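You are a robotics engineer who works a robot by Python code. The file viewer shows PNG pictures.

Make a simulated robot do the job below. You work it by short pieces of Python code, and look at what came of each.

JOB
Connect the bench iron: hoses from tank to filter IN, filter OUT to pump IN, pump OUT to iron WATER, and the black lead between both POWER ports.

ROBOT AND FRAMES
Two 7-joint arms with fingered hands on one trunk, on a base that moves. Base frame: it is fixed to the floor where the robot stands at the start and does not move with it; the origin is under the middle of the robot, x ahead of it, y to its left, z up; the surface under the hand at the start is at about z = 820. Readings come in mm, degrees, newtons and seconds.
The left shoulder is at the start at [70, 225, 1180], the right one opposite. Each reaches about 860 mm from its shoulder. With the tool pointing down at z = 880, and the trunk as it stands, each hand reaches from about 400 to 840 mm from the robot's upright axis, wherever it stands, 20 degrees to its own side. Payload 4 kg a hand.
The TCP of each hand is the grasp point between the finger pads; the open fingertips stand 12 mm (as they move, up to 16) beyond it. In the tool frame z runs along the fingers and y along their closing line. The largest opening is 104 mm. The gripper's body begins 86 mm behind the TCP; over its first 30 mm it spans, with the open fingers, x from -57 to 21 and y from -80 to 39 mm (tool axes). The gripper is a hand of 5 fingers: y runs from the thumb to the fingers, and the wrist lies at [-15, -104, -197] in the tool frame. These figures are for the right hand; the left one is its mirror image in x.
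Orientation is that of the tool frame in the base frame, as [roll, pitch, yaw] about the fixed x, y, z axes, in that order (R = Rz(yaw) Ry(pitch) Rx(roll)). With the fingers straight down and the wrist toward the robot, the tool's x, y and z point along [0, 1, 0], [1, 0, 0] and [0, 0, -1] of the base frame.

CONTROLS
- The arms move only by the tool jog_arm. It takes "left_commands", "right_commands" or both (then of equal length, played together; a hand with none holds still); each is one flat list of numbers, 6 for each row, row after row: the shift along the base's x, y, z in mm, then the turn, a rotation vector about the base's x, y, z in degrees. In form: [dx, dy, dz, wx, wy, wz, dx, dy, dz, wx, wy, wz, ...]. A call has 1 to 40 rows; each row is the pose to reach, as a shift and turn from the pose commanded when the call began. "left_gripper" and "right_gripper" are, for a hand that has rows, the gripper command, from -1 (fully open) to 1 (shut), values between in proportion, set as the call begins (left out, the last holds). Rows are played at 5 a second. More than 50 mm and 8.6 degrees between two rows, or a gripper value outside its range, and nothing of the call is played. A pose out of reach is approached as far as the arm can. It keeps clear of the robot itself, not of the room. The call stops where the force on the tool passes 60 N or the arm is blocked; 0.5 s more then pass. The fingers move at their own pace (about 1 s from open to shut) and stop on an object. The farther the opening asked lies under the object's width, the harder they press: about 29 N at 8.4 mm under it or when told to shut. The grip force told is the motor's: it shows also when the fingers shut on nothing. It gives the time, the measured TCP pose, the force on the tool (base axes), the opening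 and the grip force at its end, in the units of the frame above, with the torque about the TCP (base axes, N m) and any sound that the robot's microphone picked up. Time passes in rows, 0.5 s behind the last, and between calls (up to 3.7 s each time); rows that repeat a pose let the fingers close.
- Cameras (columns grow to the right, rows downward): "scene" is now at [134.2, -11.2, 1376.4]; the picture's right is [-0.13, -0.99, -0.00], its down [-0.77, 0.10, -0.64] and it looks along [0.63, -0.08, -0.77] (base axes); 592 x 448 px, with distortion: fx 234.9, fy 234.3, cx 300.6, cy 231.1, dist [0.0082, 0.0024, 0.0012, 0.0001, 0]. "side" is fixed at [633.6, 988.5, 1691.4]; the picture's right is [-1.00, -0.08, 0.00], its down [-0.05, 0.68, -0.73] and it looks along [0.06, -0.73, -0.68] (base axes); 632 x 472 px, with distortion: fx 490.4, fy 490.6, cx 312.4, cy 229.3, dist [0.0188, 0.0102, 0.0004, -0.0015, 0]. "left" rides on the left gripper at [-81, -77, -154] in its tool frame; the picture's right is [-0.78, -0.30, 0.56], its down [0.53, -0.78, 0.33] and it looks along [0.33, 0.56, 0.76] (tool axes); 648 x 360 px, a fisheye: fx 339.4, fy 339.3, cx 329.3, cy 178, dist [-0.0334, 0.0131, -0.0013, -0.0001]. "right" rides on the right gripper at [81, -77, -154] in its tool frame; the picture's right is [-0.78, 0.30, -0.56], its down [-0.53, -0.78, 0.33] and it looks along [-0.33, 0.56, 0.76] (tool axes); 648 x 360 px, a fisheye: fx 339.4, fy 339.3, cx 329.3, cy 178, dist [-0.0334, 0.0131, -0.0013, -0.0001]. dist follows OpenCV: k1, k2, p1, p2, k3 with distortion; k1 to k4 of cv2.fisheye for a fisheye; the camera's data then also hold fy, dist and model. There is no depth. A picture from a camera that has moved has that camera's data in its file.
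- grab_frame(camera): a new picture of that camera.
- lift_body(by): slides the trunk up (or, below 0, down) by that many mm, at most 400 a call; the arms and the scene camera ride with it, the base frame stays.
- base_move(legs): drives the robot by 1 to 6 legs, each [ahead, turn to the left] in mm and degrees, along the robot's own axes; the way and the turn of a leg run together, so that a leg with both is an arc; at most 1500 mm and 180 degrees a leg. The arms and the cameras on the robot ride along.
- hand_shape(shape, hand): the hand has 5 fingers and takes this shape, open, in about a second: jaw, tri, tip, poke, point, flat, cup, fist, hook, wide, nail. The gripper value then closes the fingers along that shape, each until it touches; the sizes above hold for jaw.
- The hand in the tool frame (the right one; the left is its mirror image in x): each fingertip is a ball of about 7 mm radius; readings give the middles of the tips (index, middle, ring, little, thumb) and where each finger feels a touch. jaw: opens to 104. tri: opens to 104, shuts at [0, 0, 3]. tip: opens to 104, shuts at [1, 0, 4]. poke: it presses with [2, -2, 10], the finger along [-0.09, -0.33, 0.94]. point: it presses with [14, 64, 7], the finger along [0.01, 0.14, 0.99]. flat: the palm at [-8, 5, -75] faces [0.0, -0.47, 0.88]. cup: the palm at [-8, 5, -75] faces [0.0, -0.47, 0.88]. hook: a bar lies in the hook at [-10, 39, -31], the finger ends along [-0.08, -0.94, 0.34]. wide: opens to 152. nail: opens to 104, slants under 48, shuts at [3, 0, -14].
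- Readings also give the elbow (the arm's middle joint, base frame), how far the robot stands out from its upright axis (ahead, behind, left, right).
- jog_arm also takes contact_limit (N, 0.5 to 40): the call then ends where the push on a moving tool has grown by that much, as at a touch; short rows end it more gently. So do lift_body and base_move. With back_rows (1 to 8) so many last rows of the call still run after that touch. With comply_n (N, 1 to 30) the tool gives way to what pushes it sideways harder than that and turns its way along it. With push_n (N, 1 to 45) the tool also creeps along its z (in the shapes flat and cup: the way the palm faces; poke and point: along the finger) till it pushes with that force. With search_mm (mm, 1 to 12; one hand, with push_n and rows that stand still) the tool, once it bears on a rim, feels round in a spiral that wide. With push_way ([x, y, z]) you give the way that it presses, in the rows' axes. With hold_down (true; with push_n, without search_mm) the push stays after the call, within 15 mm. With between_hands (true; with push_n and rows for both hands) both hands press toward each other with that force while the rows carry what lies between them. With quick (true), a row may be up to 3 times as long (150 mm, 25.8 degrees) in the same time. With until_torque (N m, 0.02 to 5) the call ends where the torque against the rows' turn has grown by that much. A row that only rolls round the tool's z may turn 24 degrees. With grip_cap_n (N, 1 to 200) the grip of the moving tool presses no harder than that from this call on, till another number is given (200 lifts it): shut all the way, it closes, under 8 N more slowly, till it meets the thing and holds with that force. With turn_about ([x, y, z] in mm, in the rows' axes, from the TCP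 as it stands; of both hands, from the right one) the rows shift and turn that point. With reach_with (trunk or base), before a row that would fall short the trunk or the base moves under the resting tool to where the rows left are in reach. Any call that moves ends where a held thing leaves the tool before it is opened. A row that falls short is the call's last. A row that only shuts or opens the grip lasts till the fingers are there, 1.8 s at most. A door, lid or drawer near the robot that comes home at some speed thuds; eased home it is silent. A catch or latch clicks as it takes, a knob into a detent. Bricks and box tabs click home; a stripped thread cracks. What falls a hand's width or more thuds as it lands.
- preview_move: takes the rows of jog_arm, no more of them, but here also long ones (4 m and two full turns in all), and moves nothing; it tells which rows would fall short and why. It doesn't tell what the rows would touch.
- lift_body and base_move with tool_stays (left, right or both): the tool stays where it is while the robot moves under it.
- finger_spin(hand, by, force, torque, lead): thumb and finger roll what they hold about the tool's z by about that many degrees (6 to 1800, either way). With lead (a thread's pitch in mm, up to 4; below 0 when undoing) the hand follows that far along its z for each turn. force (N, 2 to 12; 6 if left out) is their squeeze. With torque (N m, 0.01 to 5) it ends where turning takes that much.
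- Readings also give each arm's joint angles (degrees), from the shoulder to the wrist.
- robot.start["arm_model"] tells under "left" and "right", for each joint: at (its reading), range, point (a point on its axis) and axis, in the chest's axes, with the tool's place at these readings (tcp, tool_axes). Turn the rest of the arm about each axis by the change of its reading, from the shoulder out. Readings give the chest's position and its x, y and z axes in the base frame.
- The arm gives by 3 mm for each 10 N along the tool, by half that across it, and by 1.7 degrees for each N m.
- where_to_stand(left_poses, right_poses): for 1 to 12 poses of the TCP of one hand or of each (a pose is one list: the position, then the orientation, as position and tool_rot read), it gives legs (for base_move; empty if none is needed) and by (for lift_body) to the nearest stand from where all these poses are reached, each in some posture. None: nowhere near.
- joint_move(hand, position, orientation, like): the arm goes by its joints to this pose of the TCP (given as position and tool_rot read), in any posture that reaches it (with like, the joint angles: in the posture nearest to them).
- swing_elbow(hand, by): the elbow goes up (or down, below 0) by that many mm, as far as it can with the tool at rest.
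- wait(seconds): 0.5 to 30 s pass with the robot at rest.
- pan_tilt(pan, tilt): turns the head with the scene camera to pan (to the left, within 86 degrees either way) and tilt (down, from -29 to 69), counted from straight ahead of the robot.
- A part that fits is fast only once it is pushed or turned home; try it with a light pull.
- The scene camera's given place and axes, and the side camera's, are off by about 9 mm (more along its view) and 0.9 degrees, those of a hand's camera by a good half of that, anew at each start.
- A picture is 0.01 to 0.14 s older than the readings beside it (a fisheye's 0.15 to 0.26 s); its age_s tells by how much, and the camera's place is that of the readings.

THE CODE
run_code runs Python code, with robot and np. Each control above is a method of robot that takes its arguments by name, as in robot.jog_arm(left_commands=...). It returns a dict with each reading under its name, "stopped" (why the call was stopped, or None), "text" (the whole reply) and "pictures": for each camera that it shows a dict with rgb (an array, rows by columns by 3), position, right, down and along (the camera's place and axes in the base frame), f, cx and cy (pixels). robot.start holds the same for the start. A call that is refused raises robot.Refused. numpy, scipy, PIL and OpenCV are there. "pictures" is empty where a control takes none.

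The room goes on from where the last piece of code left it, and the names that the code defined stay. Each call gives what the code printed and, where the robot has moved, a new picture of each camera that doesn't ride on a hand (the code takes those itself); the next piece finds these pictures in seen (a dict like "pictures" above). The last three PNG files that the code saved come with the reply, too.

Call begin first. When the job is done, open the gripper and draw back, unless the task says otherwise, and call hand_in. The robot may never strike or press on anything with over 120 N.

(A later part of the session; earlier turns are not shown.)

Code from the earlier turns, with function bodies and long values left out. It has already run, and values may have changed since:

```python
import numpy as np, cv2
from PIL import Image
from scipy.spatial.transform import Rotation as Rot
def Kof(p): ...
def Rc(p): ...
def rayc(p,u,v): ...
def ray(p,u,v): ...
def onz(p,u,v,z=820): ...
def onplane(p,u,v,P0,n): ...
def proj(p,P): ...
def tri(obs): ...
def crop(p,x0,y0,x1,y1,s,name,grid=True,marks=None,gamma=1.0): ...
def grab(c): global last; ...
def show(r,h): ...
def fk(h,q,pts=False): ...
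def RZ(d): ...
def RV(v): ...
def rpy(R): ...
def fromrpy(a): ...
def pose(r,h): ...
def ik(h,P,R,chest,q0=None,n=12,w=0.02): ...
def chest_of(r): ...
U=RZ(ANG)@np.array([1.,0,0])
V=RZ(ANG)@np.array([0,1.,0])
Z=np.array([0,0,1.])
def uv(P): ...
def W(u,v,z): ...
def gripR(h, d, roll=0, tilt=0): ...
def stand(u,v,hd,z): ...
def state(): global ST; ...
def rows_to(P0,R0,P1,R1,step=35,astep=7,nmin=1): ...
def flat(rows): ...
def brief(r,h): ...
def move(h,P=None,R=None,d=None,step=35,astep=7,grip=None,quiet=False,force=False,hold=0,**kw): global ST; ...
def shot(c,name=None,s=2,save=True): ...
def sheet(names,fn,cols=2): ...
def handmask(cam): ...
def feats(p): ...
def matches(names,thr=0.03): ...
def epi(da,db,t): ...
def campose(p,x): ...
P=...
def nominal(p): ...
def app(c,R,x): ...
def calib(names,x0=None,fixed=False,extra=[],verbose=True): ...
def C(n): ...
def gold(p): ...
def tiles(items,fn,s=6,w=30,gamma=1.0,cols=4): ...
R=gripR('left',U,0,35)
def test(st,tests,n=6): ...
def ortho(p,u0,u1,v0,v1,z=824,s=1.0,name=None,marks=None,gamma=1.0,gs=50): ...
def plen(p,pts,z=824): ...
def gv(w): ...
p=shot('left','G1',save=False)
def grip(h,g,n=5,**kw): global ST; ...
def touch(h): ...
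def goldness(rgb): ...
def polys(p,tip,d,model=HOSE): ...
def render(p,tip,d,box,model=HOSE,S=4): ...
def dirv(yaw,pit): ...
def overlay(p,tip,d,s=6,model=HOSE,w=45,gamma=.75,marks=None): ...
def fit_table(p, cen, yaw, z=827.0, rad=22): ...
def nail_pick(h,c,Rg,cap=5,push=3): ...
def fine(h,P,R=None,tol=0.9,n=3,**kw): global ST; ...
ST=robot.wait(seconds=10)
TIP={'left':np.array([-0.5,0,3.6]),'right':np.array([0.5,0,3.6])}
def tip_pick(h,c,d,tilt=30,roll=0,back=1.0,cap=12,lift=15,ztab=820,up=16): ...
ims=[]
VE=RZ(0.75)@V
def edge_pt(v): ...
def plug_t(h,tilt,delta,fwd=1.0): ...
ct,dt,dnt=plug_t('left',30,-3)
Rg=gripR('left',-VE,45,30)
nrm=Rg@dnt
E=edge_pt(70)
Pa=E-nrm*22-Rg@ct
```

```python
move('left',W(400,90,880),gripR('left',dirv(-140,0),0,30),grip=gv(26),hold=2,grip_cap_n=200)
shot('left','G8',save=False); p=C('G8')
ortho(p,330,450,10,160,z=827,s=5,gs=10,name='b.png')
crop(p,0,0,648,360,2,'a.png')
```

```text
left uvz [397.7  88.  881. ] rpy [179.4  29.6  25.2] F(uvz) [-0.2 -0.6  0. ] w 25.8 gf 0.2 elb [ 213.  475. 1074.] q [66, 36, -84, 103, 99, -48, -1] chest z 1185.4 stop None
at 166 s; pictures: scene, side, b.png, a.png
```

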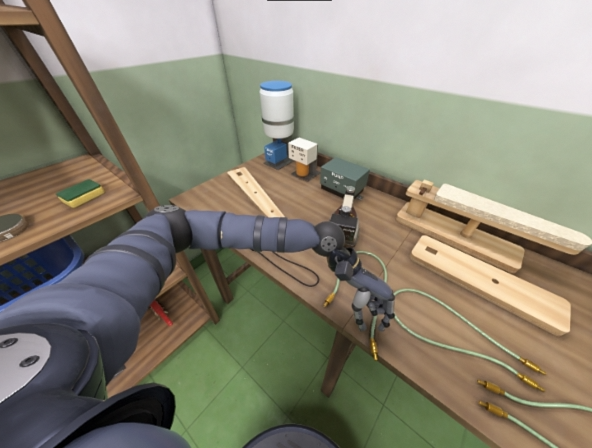

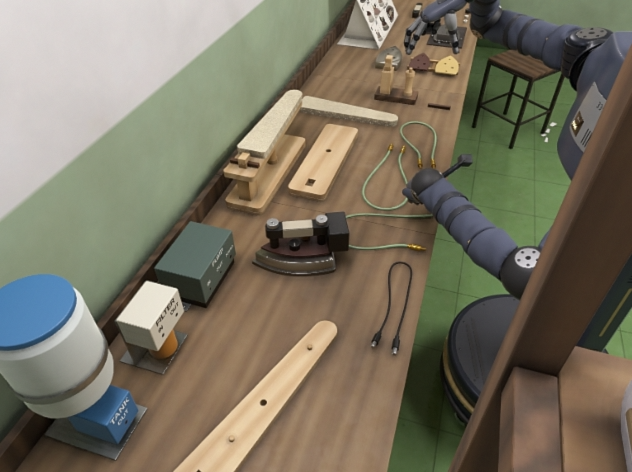

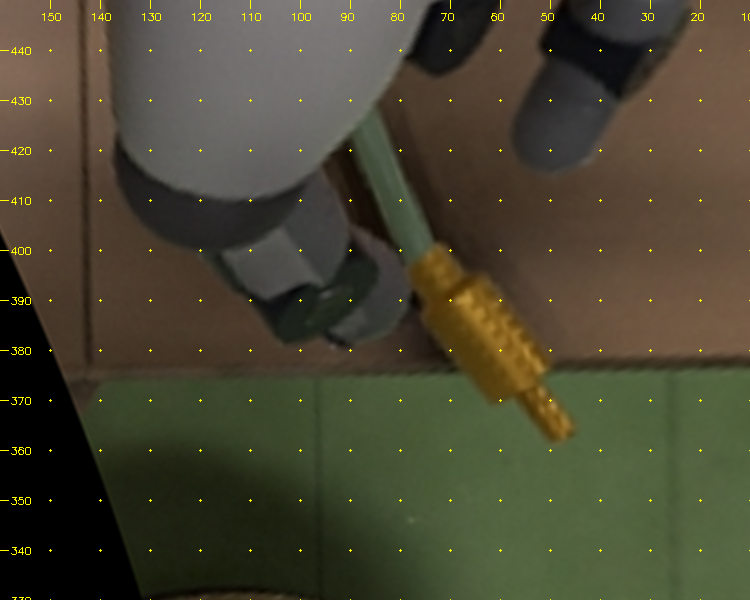

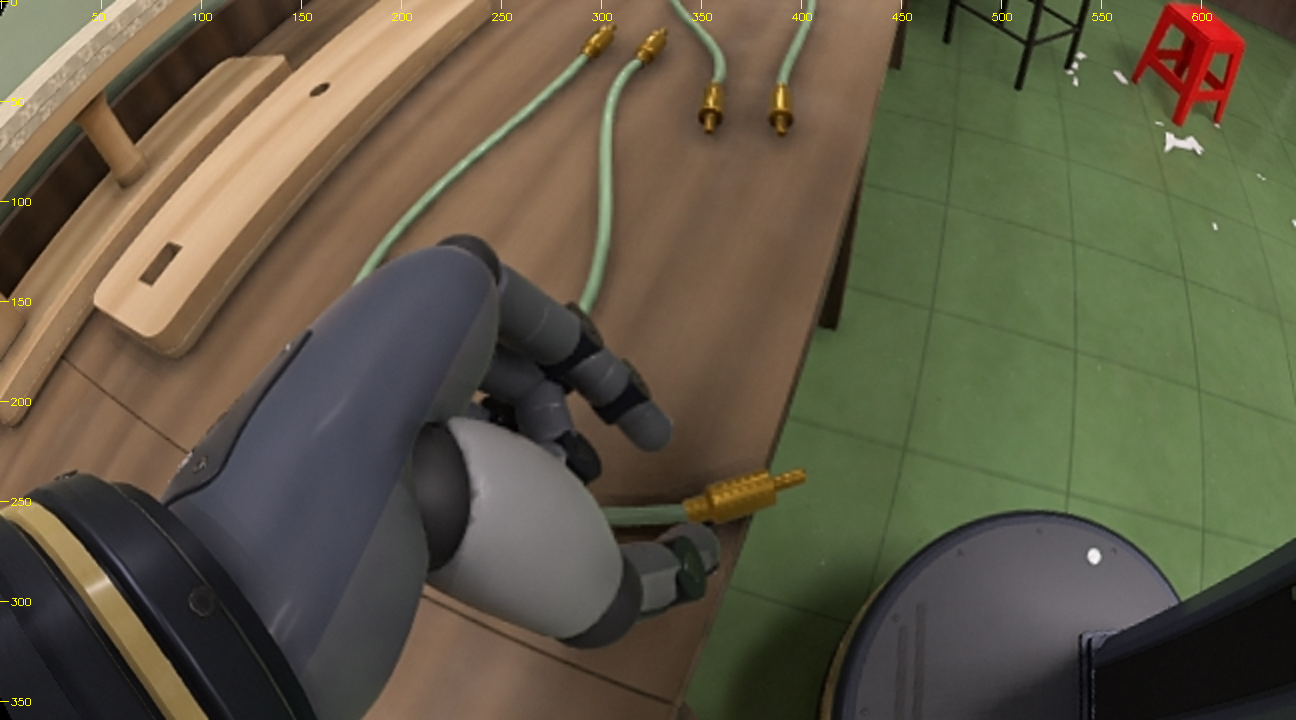

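```python
cb,db,i1=fit_table(C('G8'),(383,62),-143)
print(tip_pick('left',cb,db,tilt=30,roll=5,back=0.5,cap=7,lift=8))
```

```text
plug centre [382.4  62.8 827. ] yaw -141.2
left uvz [387.5  67.5 844.5] rpy [174.5  30.   21.3] F(uvz) [ 0.7  0.4 -0.2] w 25.8 gf 0.0 elb [ 204.  466. 1049.] q [60, 35, -86, 102, 98, -42, -6] chest z 1185.2 stop None
  off by 4.4
  fine 2 err [ 0.2  0.9 -0.5]
left uvz [385.2  63.9 830.4] rpy [174.4  29.9  21.3] F(uvz) [-0.8  0.5  0.2] w 27.0 gf 0.1 elb [ 205.  461. 1040.] q [59, 34, -86, 101, 97, -40, -7] chest z 1185.2 stop stopped in row 7 (left hand): the force on the tool changed by as much as was asked; the commanded pose now lies on the row's line, as far along as the tool got
  tips [-0.2, 20.6, 4.6] [0.0, -20.3, 3.1] touch [[4.5, 20.2, 11.0], None, None, None, None]
  ball centres at [383.6  62.3 827.5]
left uvz [383.5  63.9 830.1] rpy [174.5  29.9  21.4] F(uvz) [ 0.3 -0.3  1.1] w 9.5 gf 3.3 elb [ 206.  460. 1042.] q [59, 34, -86, 102, 97, -40, -7] chest z 1185.2 stop None
  tips [[-0.9, 10.7, 3.9], [8.8, -4.5, -53.8]] [0.4, -14.6, 3.9] touch [[0.0, 7.7, 6.0], None, None, None, [-0.1, -8.2, 2.5]]
left uvz [384.9  64.1 838.3] rpy [174.5  29.9  21.3] F(uvz) [ 0.5 -0.4  0.3] w 9.4 gf 2.9 elb [ 205.  464. 1044.] q [59, 35, -86, 102, 97, -41, -6] chest z 1185.2 stop None
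  tips [-0.9, 10.7, 3.9] [0.4, -14.6, 3.9] touch [[-1.0, 6.5, 4.4], None, None, None, [-0.3, -9.7, 2.9]]
True
at 176 s; pictures: scene, side, a.png
```

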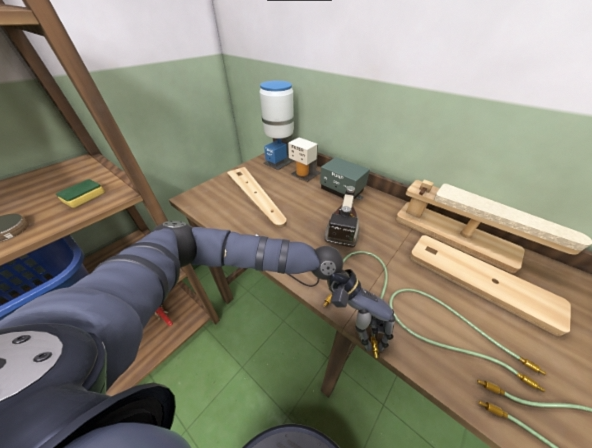

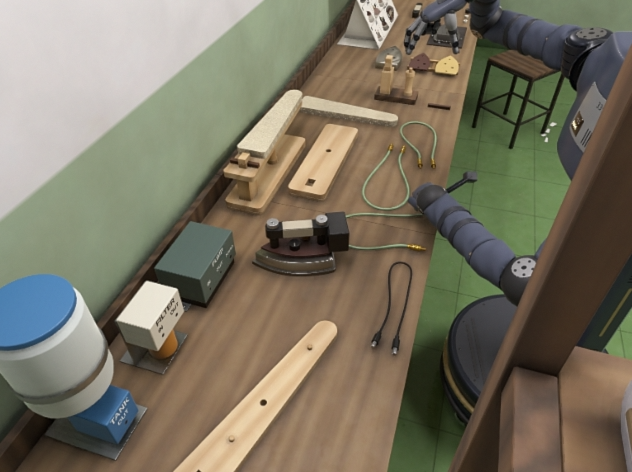

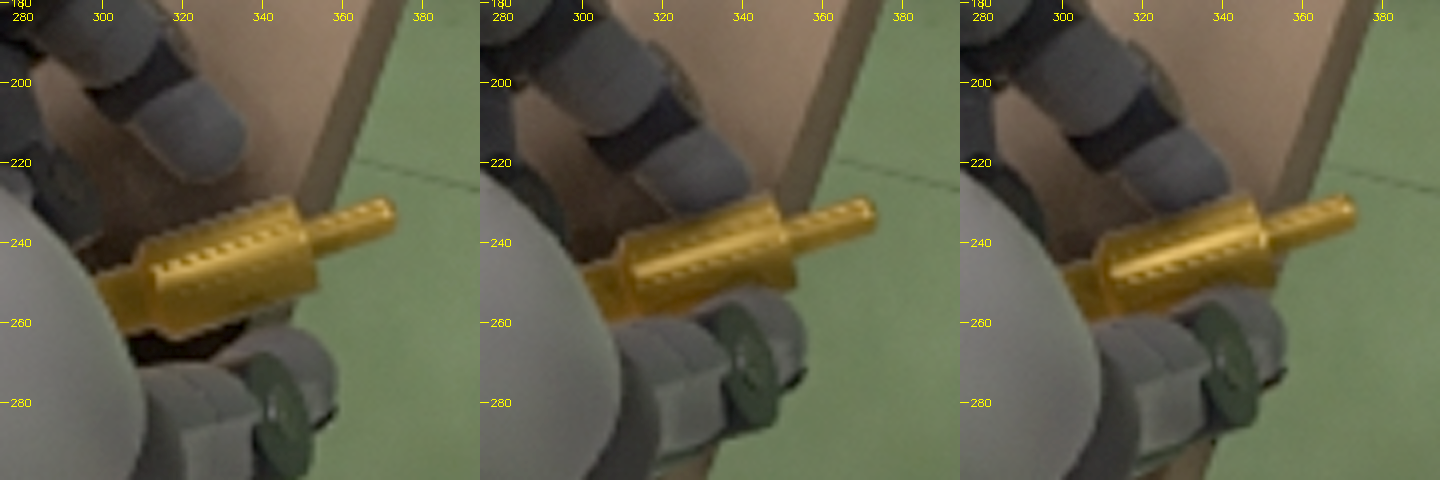

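```python
def fine(h,P,R=None,tol=0.9,n=3,**kw):
    global ST
    for i in range(n):
        P0,R0=pose(ST,h); e=np.array(P)-P0; rv=Rot.from_matrix((R if R is not None else R0)@R0.T).as_rotvec(degrees=True)
        if np.linalg.norm(e)>12 or np.linalg.norm(rv)>4: raise RuntimeError('far off')
        if np.linalg.norm(e)<tol and np.linalg.norm(rv)<0.6: break
        if np.linalg.norm(rv)<0.4: rv=rv*0
        ST=robot.jog_arm(**{h+'_commands':flat([np.r_[e,rv]]*3)},**kw)
    print('  fine',i,'err',uv(pose(ST,h)[0]-P))
grip('left',1,n=6,grip_cap_n=9)
ct,dt,dnt=plug_t('left',30,-0.5)
Rg=gripR('left',-VE,45,30); nrm=Rg@dnt
E=edge_pt(70)
move('left',W(388,70,846),gripR('left',-VE,15,30),step=10,astep=5); touch('left')
Pa=E-nrm*18-Rg@ct
move('left',Pa,Rg,step=6,astep=4); fine('left',Pa,Rg); touch('left')
shot('left','G8',save=False); p=C('G8'); P,R=pose(ST,'left')
crop(p,220,150,460,330,5,'a.png',marks=proj(p,[edge_pt(v) for v in range(20,130,10)]+[P+R@ct,P+R@(ct+25*dt)]))
```

```text
left uvz [385.   64.1 838.1] rpy [174.5  29.9  21.3] F(uvz) [-0.2  0.  -0.9] w 11.4 gf 4.4 elb [ 205.  464. 1044.] q [59, 35, -86, 102, 97, -41, -6] chest z 1185.2 stop None
  tips [[-0.9, 10.7, 3.9], [9.1, -2.7, -54.8]] [0.1, -14.3, 2.9] touch [[-0.6, 5.7, 4.5], None, None, None, [0.3, -8.7, 3.4]]
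left uvz [387.7  70.6 847. ] rpy [162.7  29.3  67.5] F(uvz) [ 0.3  0.1 -0.3] w 10.0 gf 3.7 elb [ 72. 436. 928.] q [21, 36, -64, 128, 1, -52, 75] chest z 1185.5 stop None
  tips [-0.9, 10.7, 3.9] [1.0, -13.9, 3.7] touch [[-0.8, 6.0, 3.9], None, None, None, [0.0, -8.4, 3.1]]
left uvz [362.7  72.5 834.2] rpy [131.1  20.4  54.2] F(uvz) [-0.2 -0.5 -0.6] w 9.4 gf 4.4 elb [-78. 362. 894.] q [-13, 29, -45, 121, -63, -15, 94] chest z 1186.4 stop None
  fine 2 err [ 0.1 -1.1  0.8]
  tips [-1.1, 11.3, 5.2] [0.3, -14.2, 1.8] touch [[-1.8, 6.8, 4.2], None, None, None, [0.2, -8.1, 2.7]]
at 185 s; pictures: scene, side, a.png
```

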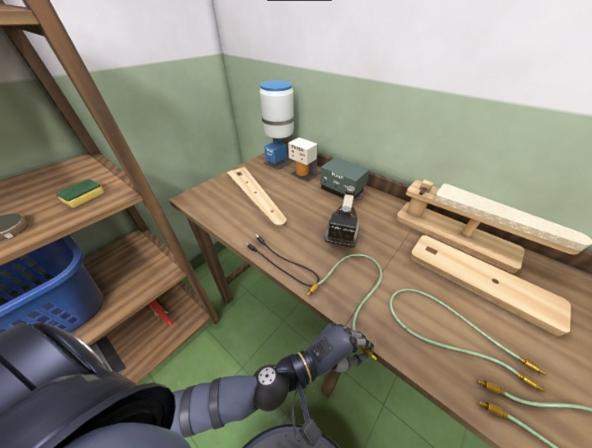

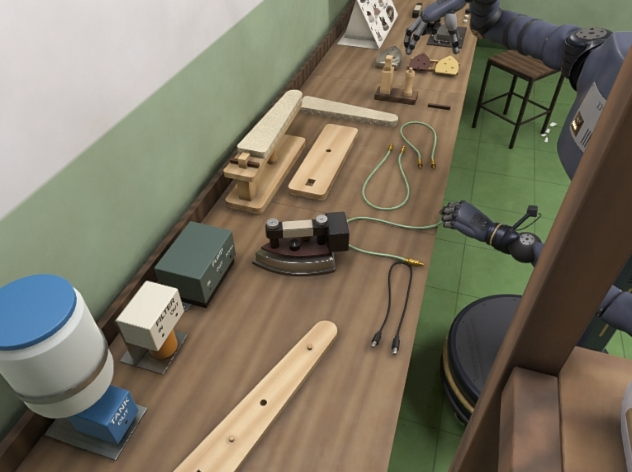

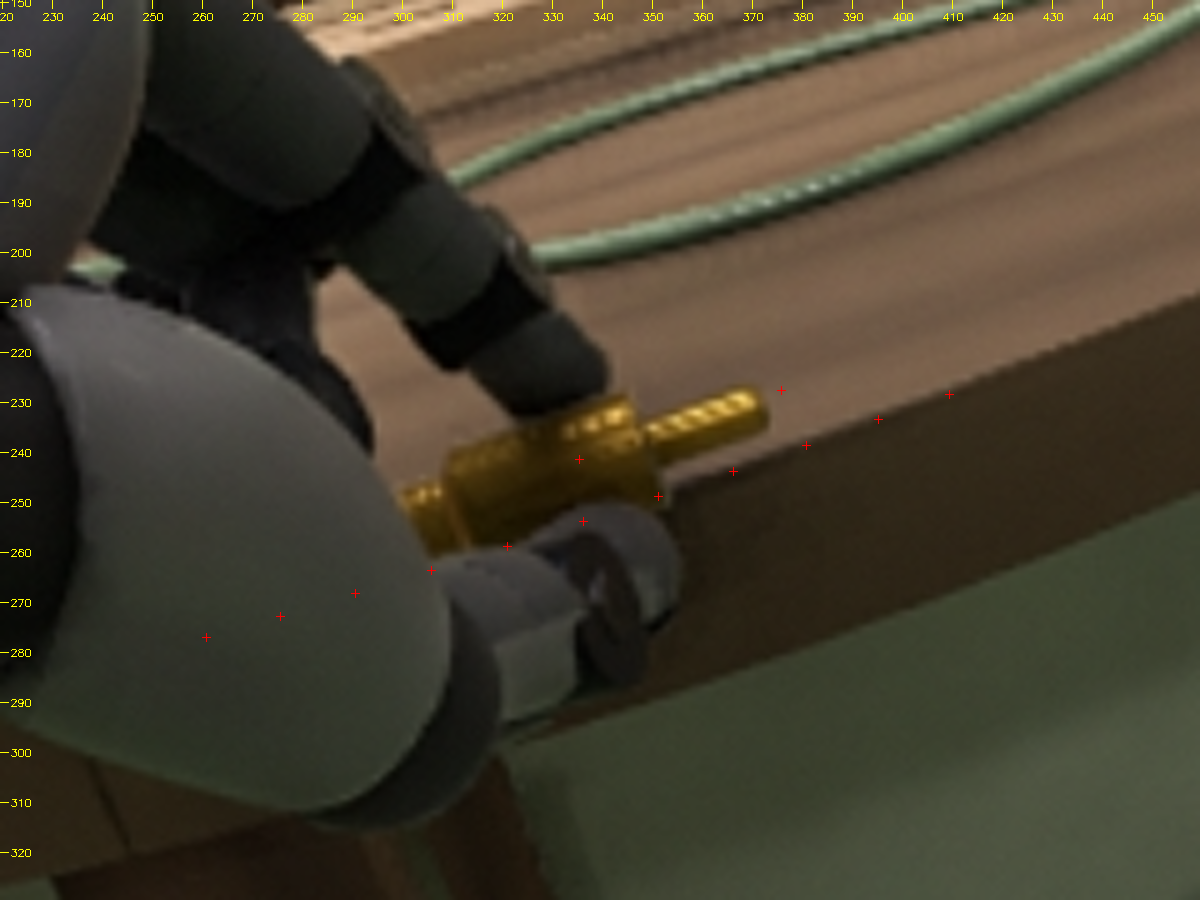

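```python
ims=[]
move('left',d=nrm*10+0.8*(Z+U)*.707,step=2,contact_limit=3,hold=1); touch('left'); ims.append(shot('left')['rgb'])
for k in range(2):
    move('left',d=nrm*3.5,step=1,contact_limit=12,hold=2); touch('left'); ims.append(shot('left')['rgb'])
    P,R=pose(ST,'left'); print('  ball centres from edge',(P+R@TIP['left']-E)@-nrm, (P+R@TIP['left']-E)@((Z+U)*.707))
Image.fromarray(np.hstack([crop(i,285,190,385,290,5,None,gamma=.6) for i in ims])).save('a.png')
```

```text
left uvz [371.3  75.7 829.7] rpy [130.7  20.6  54. ] F(uvz) [-0.2 -0.9 -0.4] w 10.7 gf 3.9 elb [-79. 354. 892.] q [-14, 27, -43, 118, -65, -12, 95] chest z 1186.4 stop None
  tips [-0.9, 11.3, 4.8] [1.1, -14.7, 2.4] touch [[-1.9, 5.9, 3.6], None, None, None, [-0.4, -8.7, 2.8]]
left uvz [373.5  73.2 827.4] rpy [130.7  20.7  53.9] F(uvz) [-2.7 -0.7  1. ] w 10.3 gf 9.4 elb [-76. 353. 888.] q [-14, 26, -43, 118, -65, -12, 95] chest z 1186.4 stop None
  tips [-0.5, 9.6, 3.9] [-0.5, -14.4, 3.0] touch [[-0.9, 5.7, 4.8], None, None, None, [-1.3, -9.5, 2.8]]
  ball centres from edge 6.394078445376761 1.2056760433110847
left uvz [375.6  75.1 823.1] rpy [130.7  20.8  54. ] F(uvz) [-1.4  0.3  2.4] w 6.2 gf 4.7 elb [-77. 349. 889.] q [-14, 26, -42, 117, -65, -10, 95] chest z 1186.4 stop None
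  tips [-2.0, 3.4, 1.7] [-1.2, -6.2, 0.0] touch [[2.0, 1.7, 8.1], None, None, None, [-2.9, -8.6, -19.1]]
  ball centres from edge 2.1533414540677214 -0.5073527568419631
at 191 s; pictures: scene, side, a.png
```

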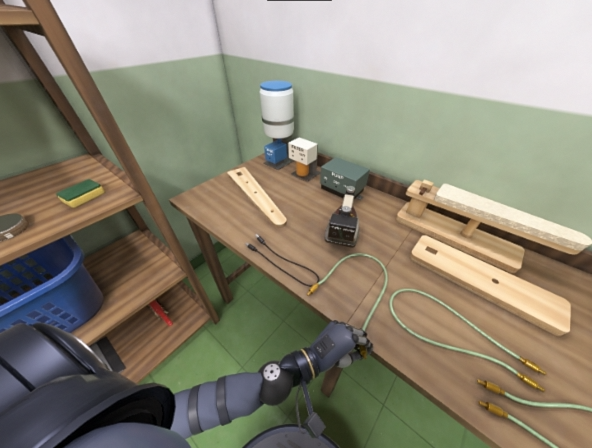

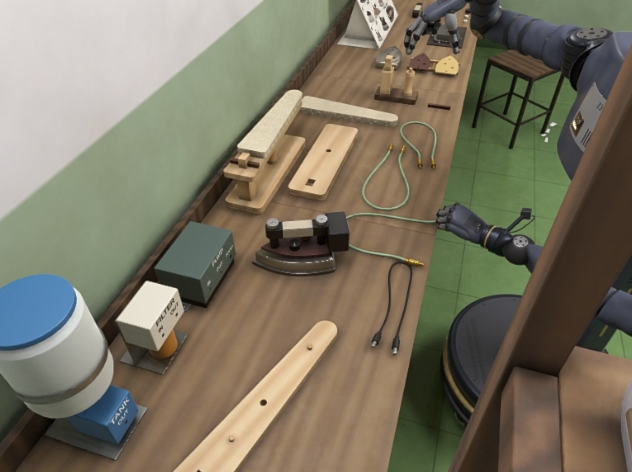

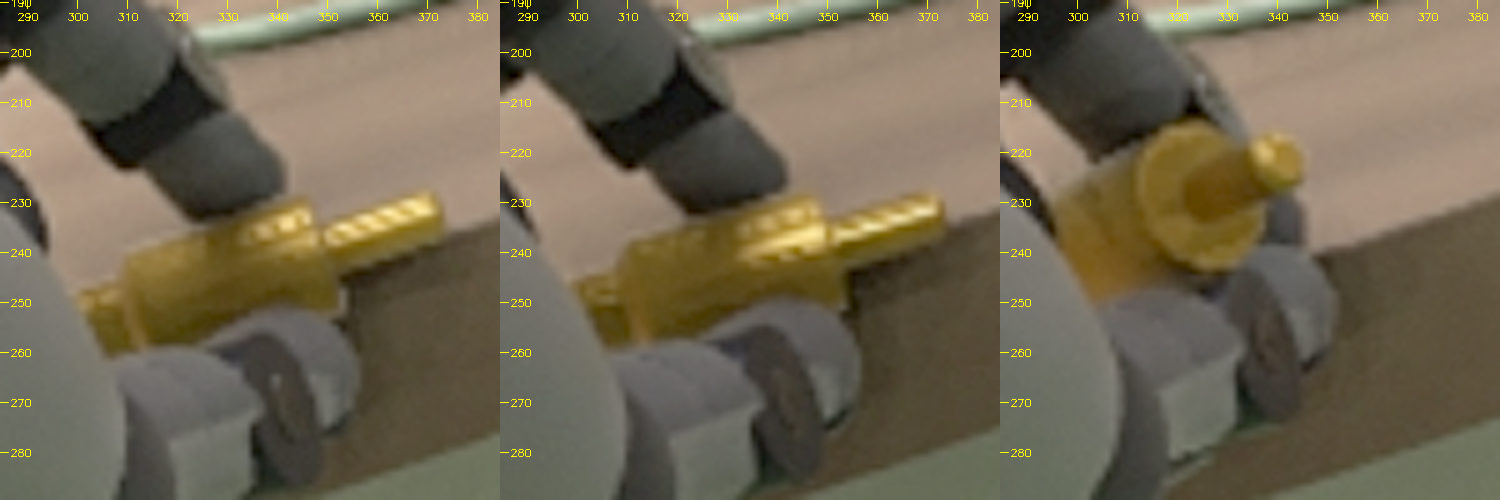

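```python
ims=[]
move('left',d=[0,0,10],step=2,hold=1); touch('left'); ims.append(shot('left')['rgb'])
P,R=pose(ST,'left')
move('left',P+U*45+[0,0,5],RV(-VE*-15)@R,step=5,astep=3,hold=1); touch('left'); ims.append(shot('left')['rgb'])
Image.fromarray(np.hstack([crop(i,240,160,385,310,5,None,gamma=.6) for i in ims])).save('a.png')
```

```text
left uvz [376.2  74.3 832.5] rpy [130.7  20.8  53.9] F(uvz) [-0.   0.4  0. ] w 0.3 gf 3.8 elb [-67. 361. 891.] q [-12, 28, -45, 119, -62, -14, 94] chest z 1186.4 stop None
  tips [-2.5, 2.4, 2.4] [0.5, -5.9, 1.3] touch None
left uvz [388.6  75.2 839.5] rpy [141.9  24.3  57.2] F(uvz) [-11.3   0.3   0.3] w 0.0 gf 5.3 elb [ 10. 418. 913.] q [7, 36, -60, 123, -32, -31, 83] chest z 1185.8 stop stopped in row 8 (left hand): the held thing left the tool; the commanded pose is now the measured one
  tips [-2.0, -1.6, 2.3] [-1.7, -16.9, 5.1] touch [[-0.2, -1.9, -7.2], None, None, None, [2.7, -19.6, 11.3]]
at 196 s; pictures: scene, side, a.png
```

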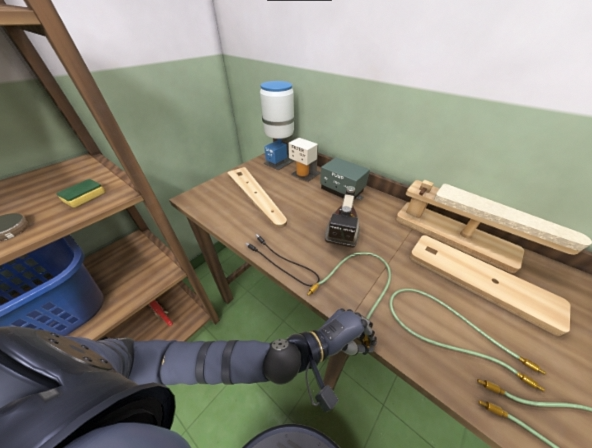

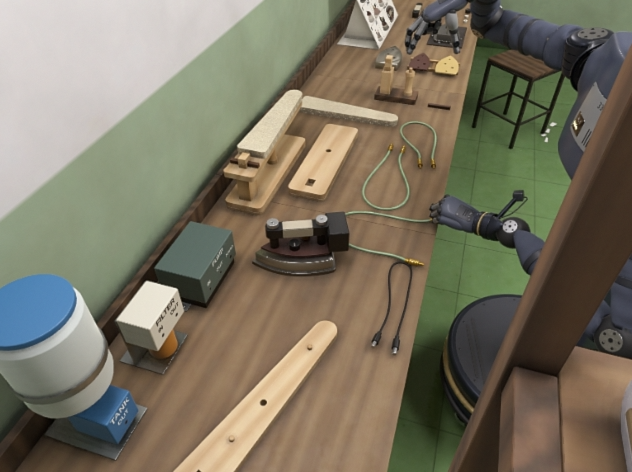

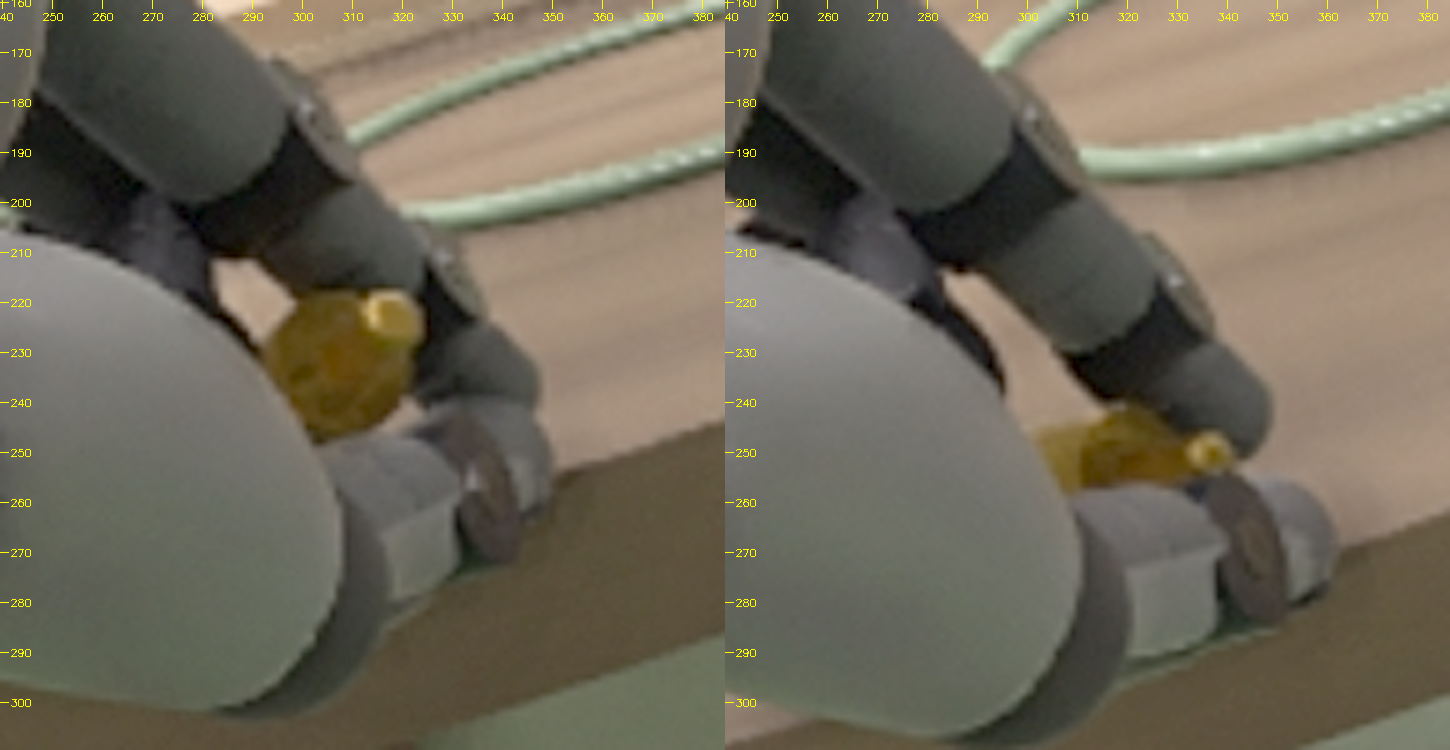

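```python
ims=[]
move('left',d=-6*U+[0,0,4],step=2,hold=1); touch('left')
move('left',d=[0,0,18],step=3,hold=1); touch('left'); ims.append(shot('left')['rgb'])
move('left',W(435,95,856),gripR('left',dirv(-135,0),0,10),step=6,astep=4,hold=1); touch('left'); ims.append(shot('left')['rgb'])
Image.fromarray(np.hstack([crop(i,240,160,385,310,5,None,gamma=.6) for i in ims])).save('a.png')
```

```text
left uvz [388.3  75.4 843.5] rpy [140.9  24.1  57.4] F(uvz) [-0.2 -1.1 -0.7] w 0.0 gf 3.8 elb [  5. 415. 913.] q [6, 36, -59, 124, -33, -31, 83] chest z 1185.8 stop None
  off by 5.8
  tips [-2.1, 3.5, 3.9] [-0.3, -9.0, 2.6] touch None
left uvz [387.6  76.1 860.6] rpy [140.9  24.1  57.4] F(uvz) [ 0.5 -0.5  0.1] w 0.0 gf 8.7 elb [ 10. 425. 914.] q [8, 37, -59, 127, -30, -34, 81] chest z 1185.8 stop None
  tips [-3.5, 0.9, 2.9] [1.0, -8.0, 2.3] touch None
left uvz [437.1  93.9 856.1] rpy [180.   10.3  30.6] F(uvz) [ 0.2  0.4 -0.1] w 0.0 gf 9.1 elb [ 241.  462. 1117.] q [77, 33, -99, 107, 70, -40, 23] chest z 1185.8 stop None
  tips [-3.5, 0.9, 2.9] [1.0, -8.0, 2.3] touch None
at 204 s; pictures: scene, side, a.png
```

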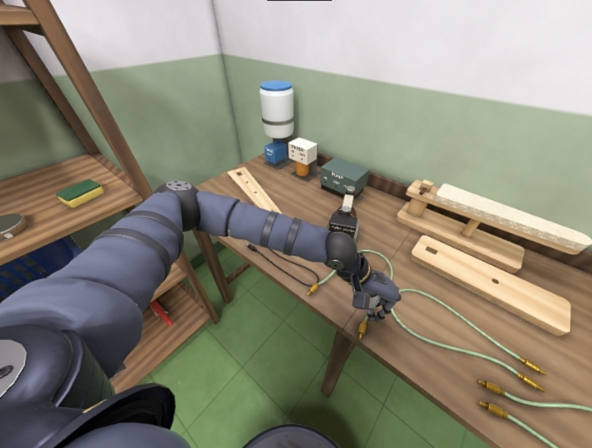

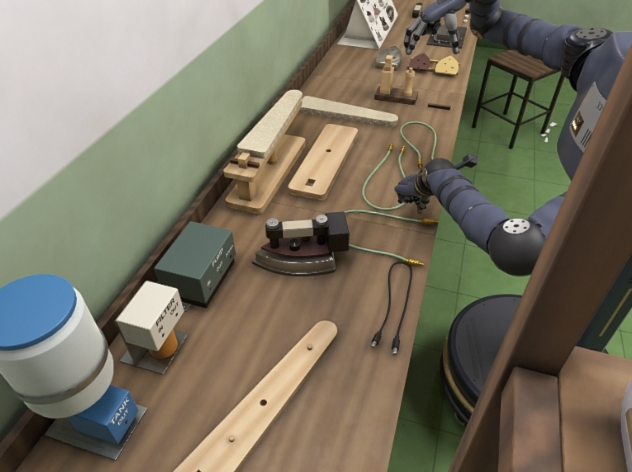

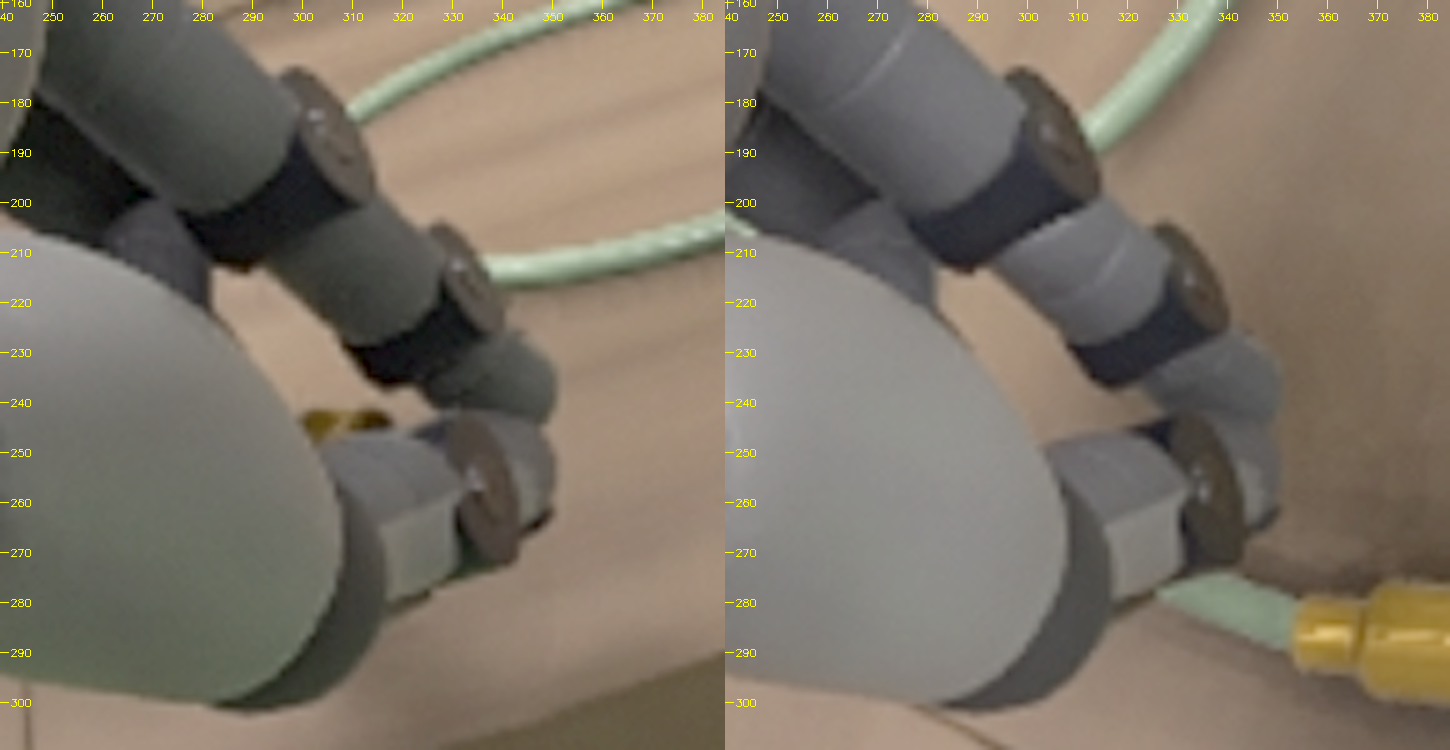

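```python
move('left',W(430,110,960),gripR('left',-V,0,10),grip=gv(14),grip_cap_n=200)
x=np.array([0.84,0,-0.54]);x/=np.linalg.norm(x); z=np.array([0,-1.,0]); Rv=np.array([x,np.cross(z,x),z]).T
move('left',[400,40,1120],RV([0,-20,0])@gripR('left',-V,0,50))
move('left',[310,-10,1240],Rv)
ST=robot.pan_tilt(pan=0,tilt=36)
ims=[]
for sh in ['tip','tri','jaw','nail']:
    ST=robot.hand_shape(shape=sh,hand='left'); grip('left',gv(14),n=6)
    p=shot('scene','H'+sh,save=False); P,R=pose(ST,'left'); q=proj(p,P)[0]
    ims.append(crop(p,q[0]-90,q[1]-55,q[0]+30,q[1]+55,5,None,gamma=.6))
Image.fromarray(np.vstack([np.hstack(ims[:2]),np.hstack(ims[2:])])).save('a.png')
```

```text
left uvz [427.  111.4 960.9] rpy [-179.8    9.9   75.5] F(uvz) [-0.2  0.3  0.1] w 15.3 gf 0.1 elb [ 250.  462. 1142.] q [80, 32, -87, 127, 47, -78, 86] chest z 1187.8 stop None
left uvz [ 380.3  139.7 1117.4] rpy [153.5  41.3  56.2] F(uvz) [-0.4  0.3  0.2] w 15.3 gf 0.0 elb [  85.  553. 1150.] q [73, 65, -67, 144, 50, -39, 88] chest z 1190.6 stop None
  off by 4.2
PREVIEW: left hand would fall short: row 1, 2, 3, 4, 5, 6, 7, 8 (row 1: joint 4 at its end (1 is at the shoulder); short by 22.0 mm and 7.0 degrees; the last pose is in reach with the trunk moved by 100.0 mm; with reach_with the robot looks for a place from which the rows are in reach)
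Traceback (most recent call last):
  File "code37", line 5, in <module>
    move('left',[310,-10,1240],Rv)
    ~~~~^^^^^^^^^^^^^^^^^^^^^^^^^^
  File "code8", line 15, in move
    print('PREVIEW:',pv['text'].split('\n')[0]); raise RuntimeError('preview short')
                                                 ^^^^^^^^^^^^^^^^^^^^^^^^^^^^^^^^^^^
RuntimeError: preview short
at 207 s; pictures: scene, side
```

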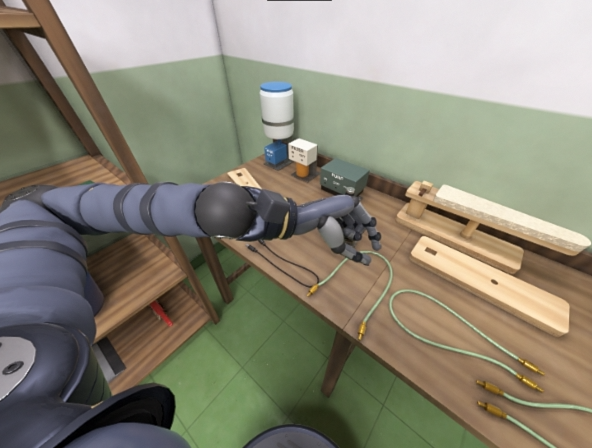

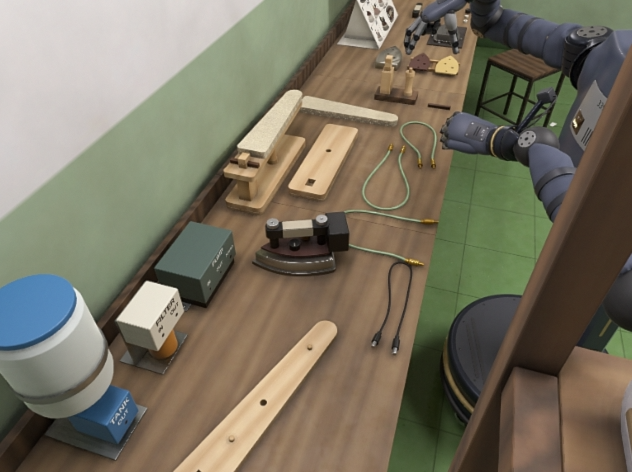

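```python
Pv=np.array([375,-40,1240.]); x=Pv-np.array([134,-11,1385.]);x/=np.linalg.norm(x); z=np.array([0,-1.,0]); z-=x*(z@x); z/=np.linalg.norm(z); Rv=np.array([x,np.cross(z,x),z]).T
move('left',[430,20,1130])
move('left',Pv,Rv)
ST=robot.pan_tilt(pan=-5,tilt=33)
ims=[]
for sh in ['tip','tri','jaw','nail']:
    ST=robot.hand_shape(shape=sh,hand='left'); grip('left',gv(14),n=6)
    p=shot('scene','H'+sh,save=False); P,R=pose(ST,'left'); q=proj(p,P)[0]
    ims.append(crop(p,q[0]-80,q[1]-45,q[0]+20,q[1]+45,7,None,gamma=.6))
Image.fromarray(np.vstack([np.hstack(ims[:2]),np.hstack(ims[2:])])).save('a.png')
```

```text
left uvz [ 411.4  126.7 1132.3] rpy [153.6  41.4  56.2] F(uvz) [0.5 0.4 0.1] w 15.3 gf 0.1 elb [ 122.  545. 1150.] q [76, 58, -67, 138, 53, -42, 86] chest z 1190.6 stop None
left uvz [ 371.9   54.  1241.3] rpy [85.9 30.8 -7.3] F(uvz) [-1.   0.   0.5] w 15.3 gf 0.1 elb [138. 447. 971.] q [36, 34, -43, 132, 12, 2, 89] chest z 1190.6 stop None
left uvz [ 372.    53.8 1241.1] rpy [86.  30.9 -7.2] F(uvz) [-0.9  0.2 -0.1] w 14.4 gf 0.0 elb [139. 445. 973.] q [36, 34, -43, 132, 12, 2, 89] chest z 1190.6 stop None
  tips [[0.3, 13.6, 4.0], [8.5, -3.8, -46.9]] [0.4, -14.6, 3.2] touch None
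left uvz [ 372.    53.8 1241.1] rpy [86.  30.9 -7.2] F(uvz) [-0.5 -0.  -0.4] w 10.7 gf 0.0 elb [139. 445. 973.] q [36, 34, -43, 132, 12, 2, 89] chest z 1190.6 stop None
  tips [[-9.0, 13.9, 3.9], [9.1, 13.8, 3.9]] [0.3, -15.0, 2.7] touch None
left uvz [ 372.    53.8 1241.1] rpy [86.  30.9 -7.2] F(uvz) [-0.2 -0.1 -1.3] w 12.4 gf 0.1 elb [139. 448. 973.] q [36, 34, -43, 132, 12, 2, 89] chest z 1190.6 stop None
  tips [[-5.8, 13.8, 4.3], [11.3, 13.6, 4.2]] [-1.0, -14.9, 3.3] touch None
left uvz [ 372.    53.8 1241.1] rpy [86.  30.9 -7.2] F(uvz) [-0.8 -0.2  0.6] w 14.1 gf 0.1 elb [139. 448. 973.] q [36, 34, -43, 132, 12, 2, 89] chest z 1190.6 stop None
  tips [[-2.7, 13.5, -14.5], [9.2, -4.0, -46.8]] [-2.9, -15.0, -14.6] touch None
at 229 s; pictures: scene, side, a.png
```

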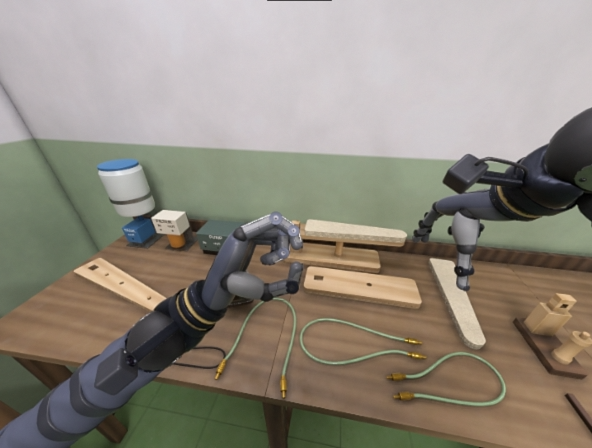

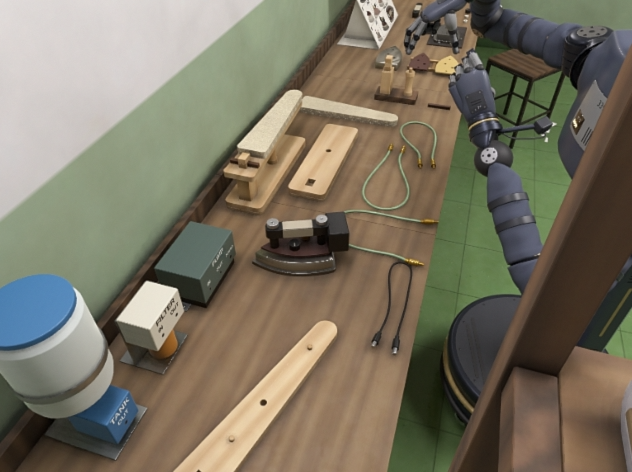

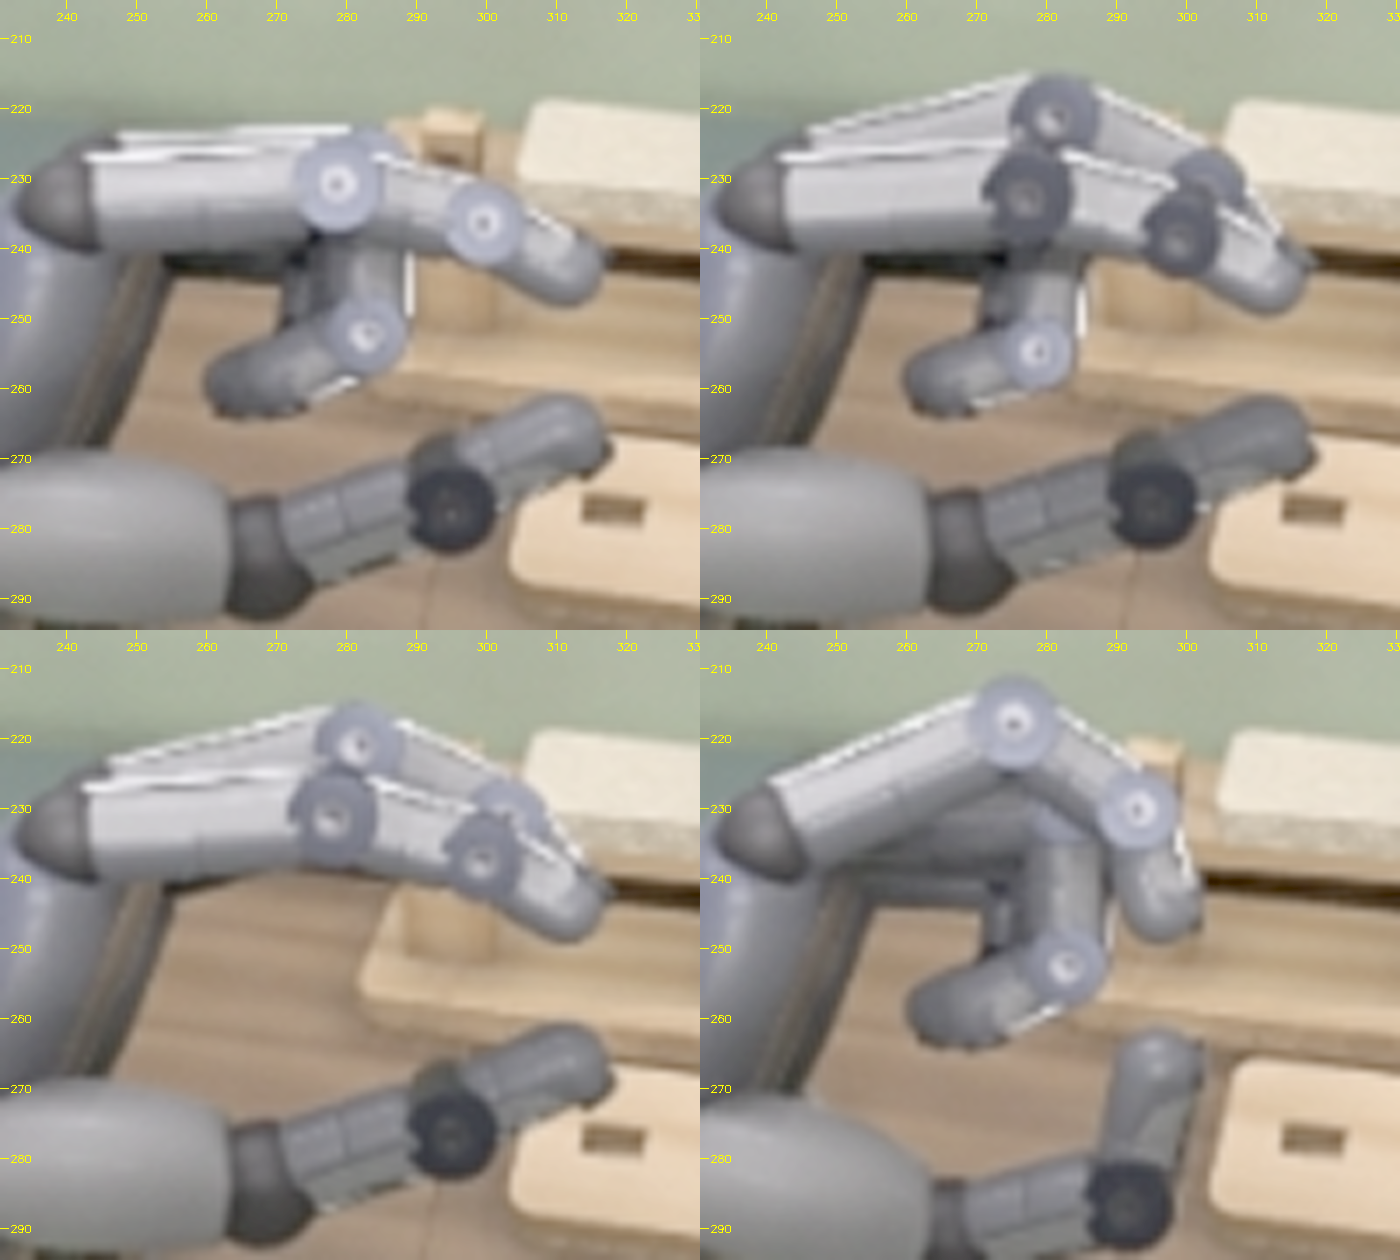

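```python
move('left',[430,20,1130],RV([0,-20,0])@gripR('left',-V,0,50))
move('left',W(430,110,960),gripR('left',-V,0,10))
move('left',W(410,110,870),gripR('left',dirv(-165,0),0,0),grip=gv(24),hold=1)
ST=robot.pan_tilt(pan=10,tilt=50)
shot('left','G8',save=False); p=C('G8')
ortho(p,350,470,40,190,z=827,s=5,gs=10,name='b.png')
cb,db,i1=fit_table(C('G8'),(402,105),-168)
Image.fromarray(i1).save('a.png')
```

```text
left uvz [ 409.1  129.1 1129.1] rpy [153.7  41.6  55.9] F(uvz) [0.4 0.2 0.4] w 14.1 gf 0.2 elb [ 120.  548. 1161.] q [79, 59, -71, 138, 53, -40, 87] chest z 1190.3 stop None
left uvz [429.1 110.7 961.1] rpy [179.9   9.6  75.5] F(uvz) [0.  0.  0.3] w 14.1 gf 0.1 elb [ 248.  462. 1146.] q [82, 32, -89, 126, 47, -77, 86] chest z 1190.5 stop None
left uvz [409.9 108.4 868.2] rpy [179.7   0.4   0.2] F(uvz) [ 0.   0.7 -0.3] w 24.2 gf 0.1 elb [ 240.  470. 1148.] q [82, 34, -103, 108, 91, -40, -20] chest z 1190.7 stop None
plug centre [402.3 105.7 827. ] yaw -164.0
at 238 s; pictures: scene, side, b.png, a.png
```

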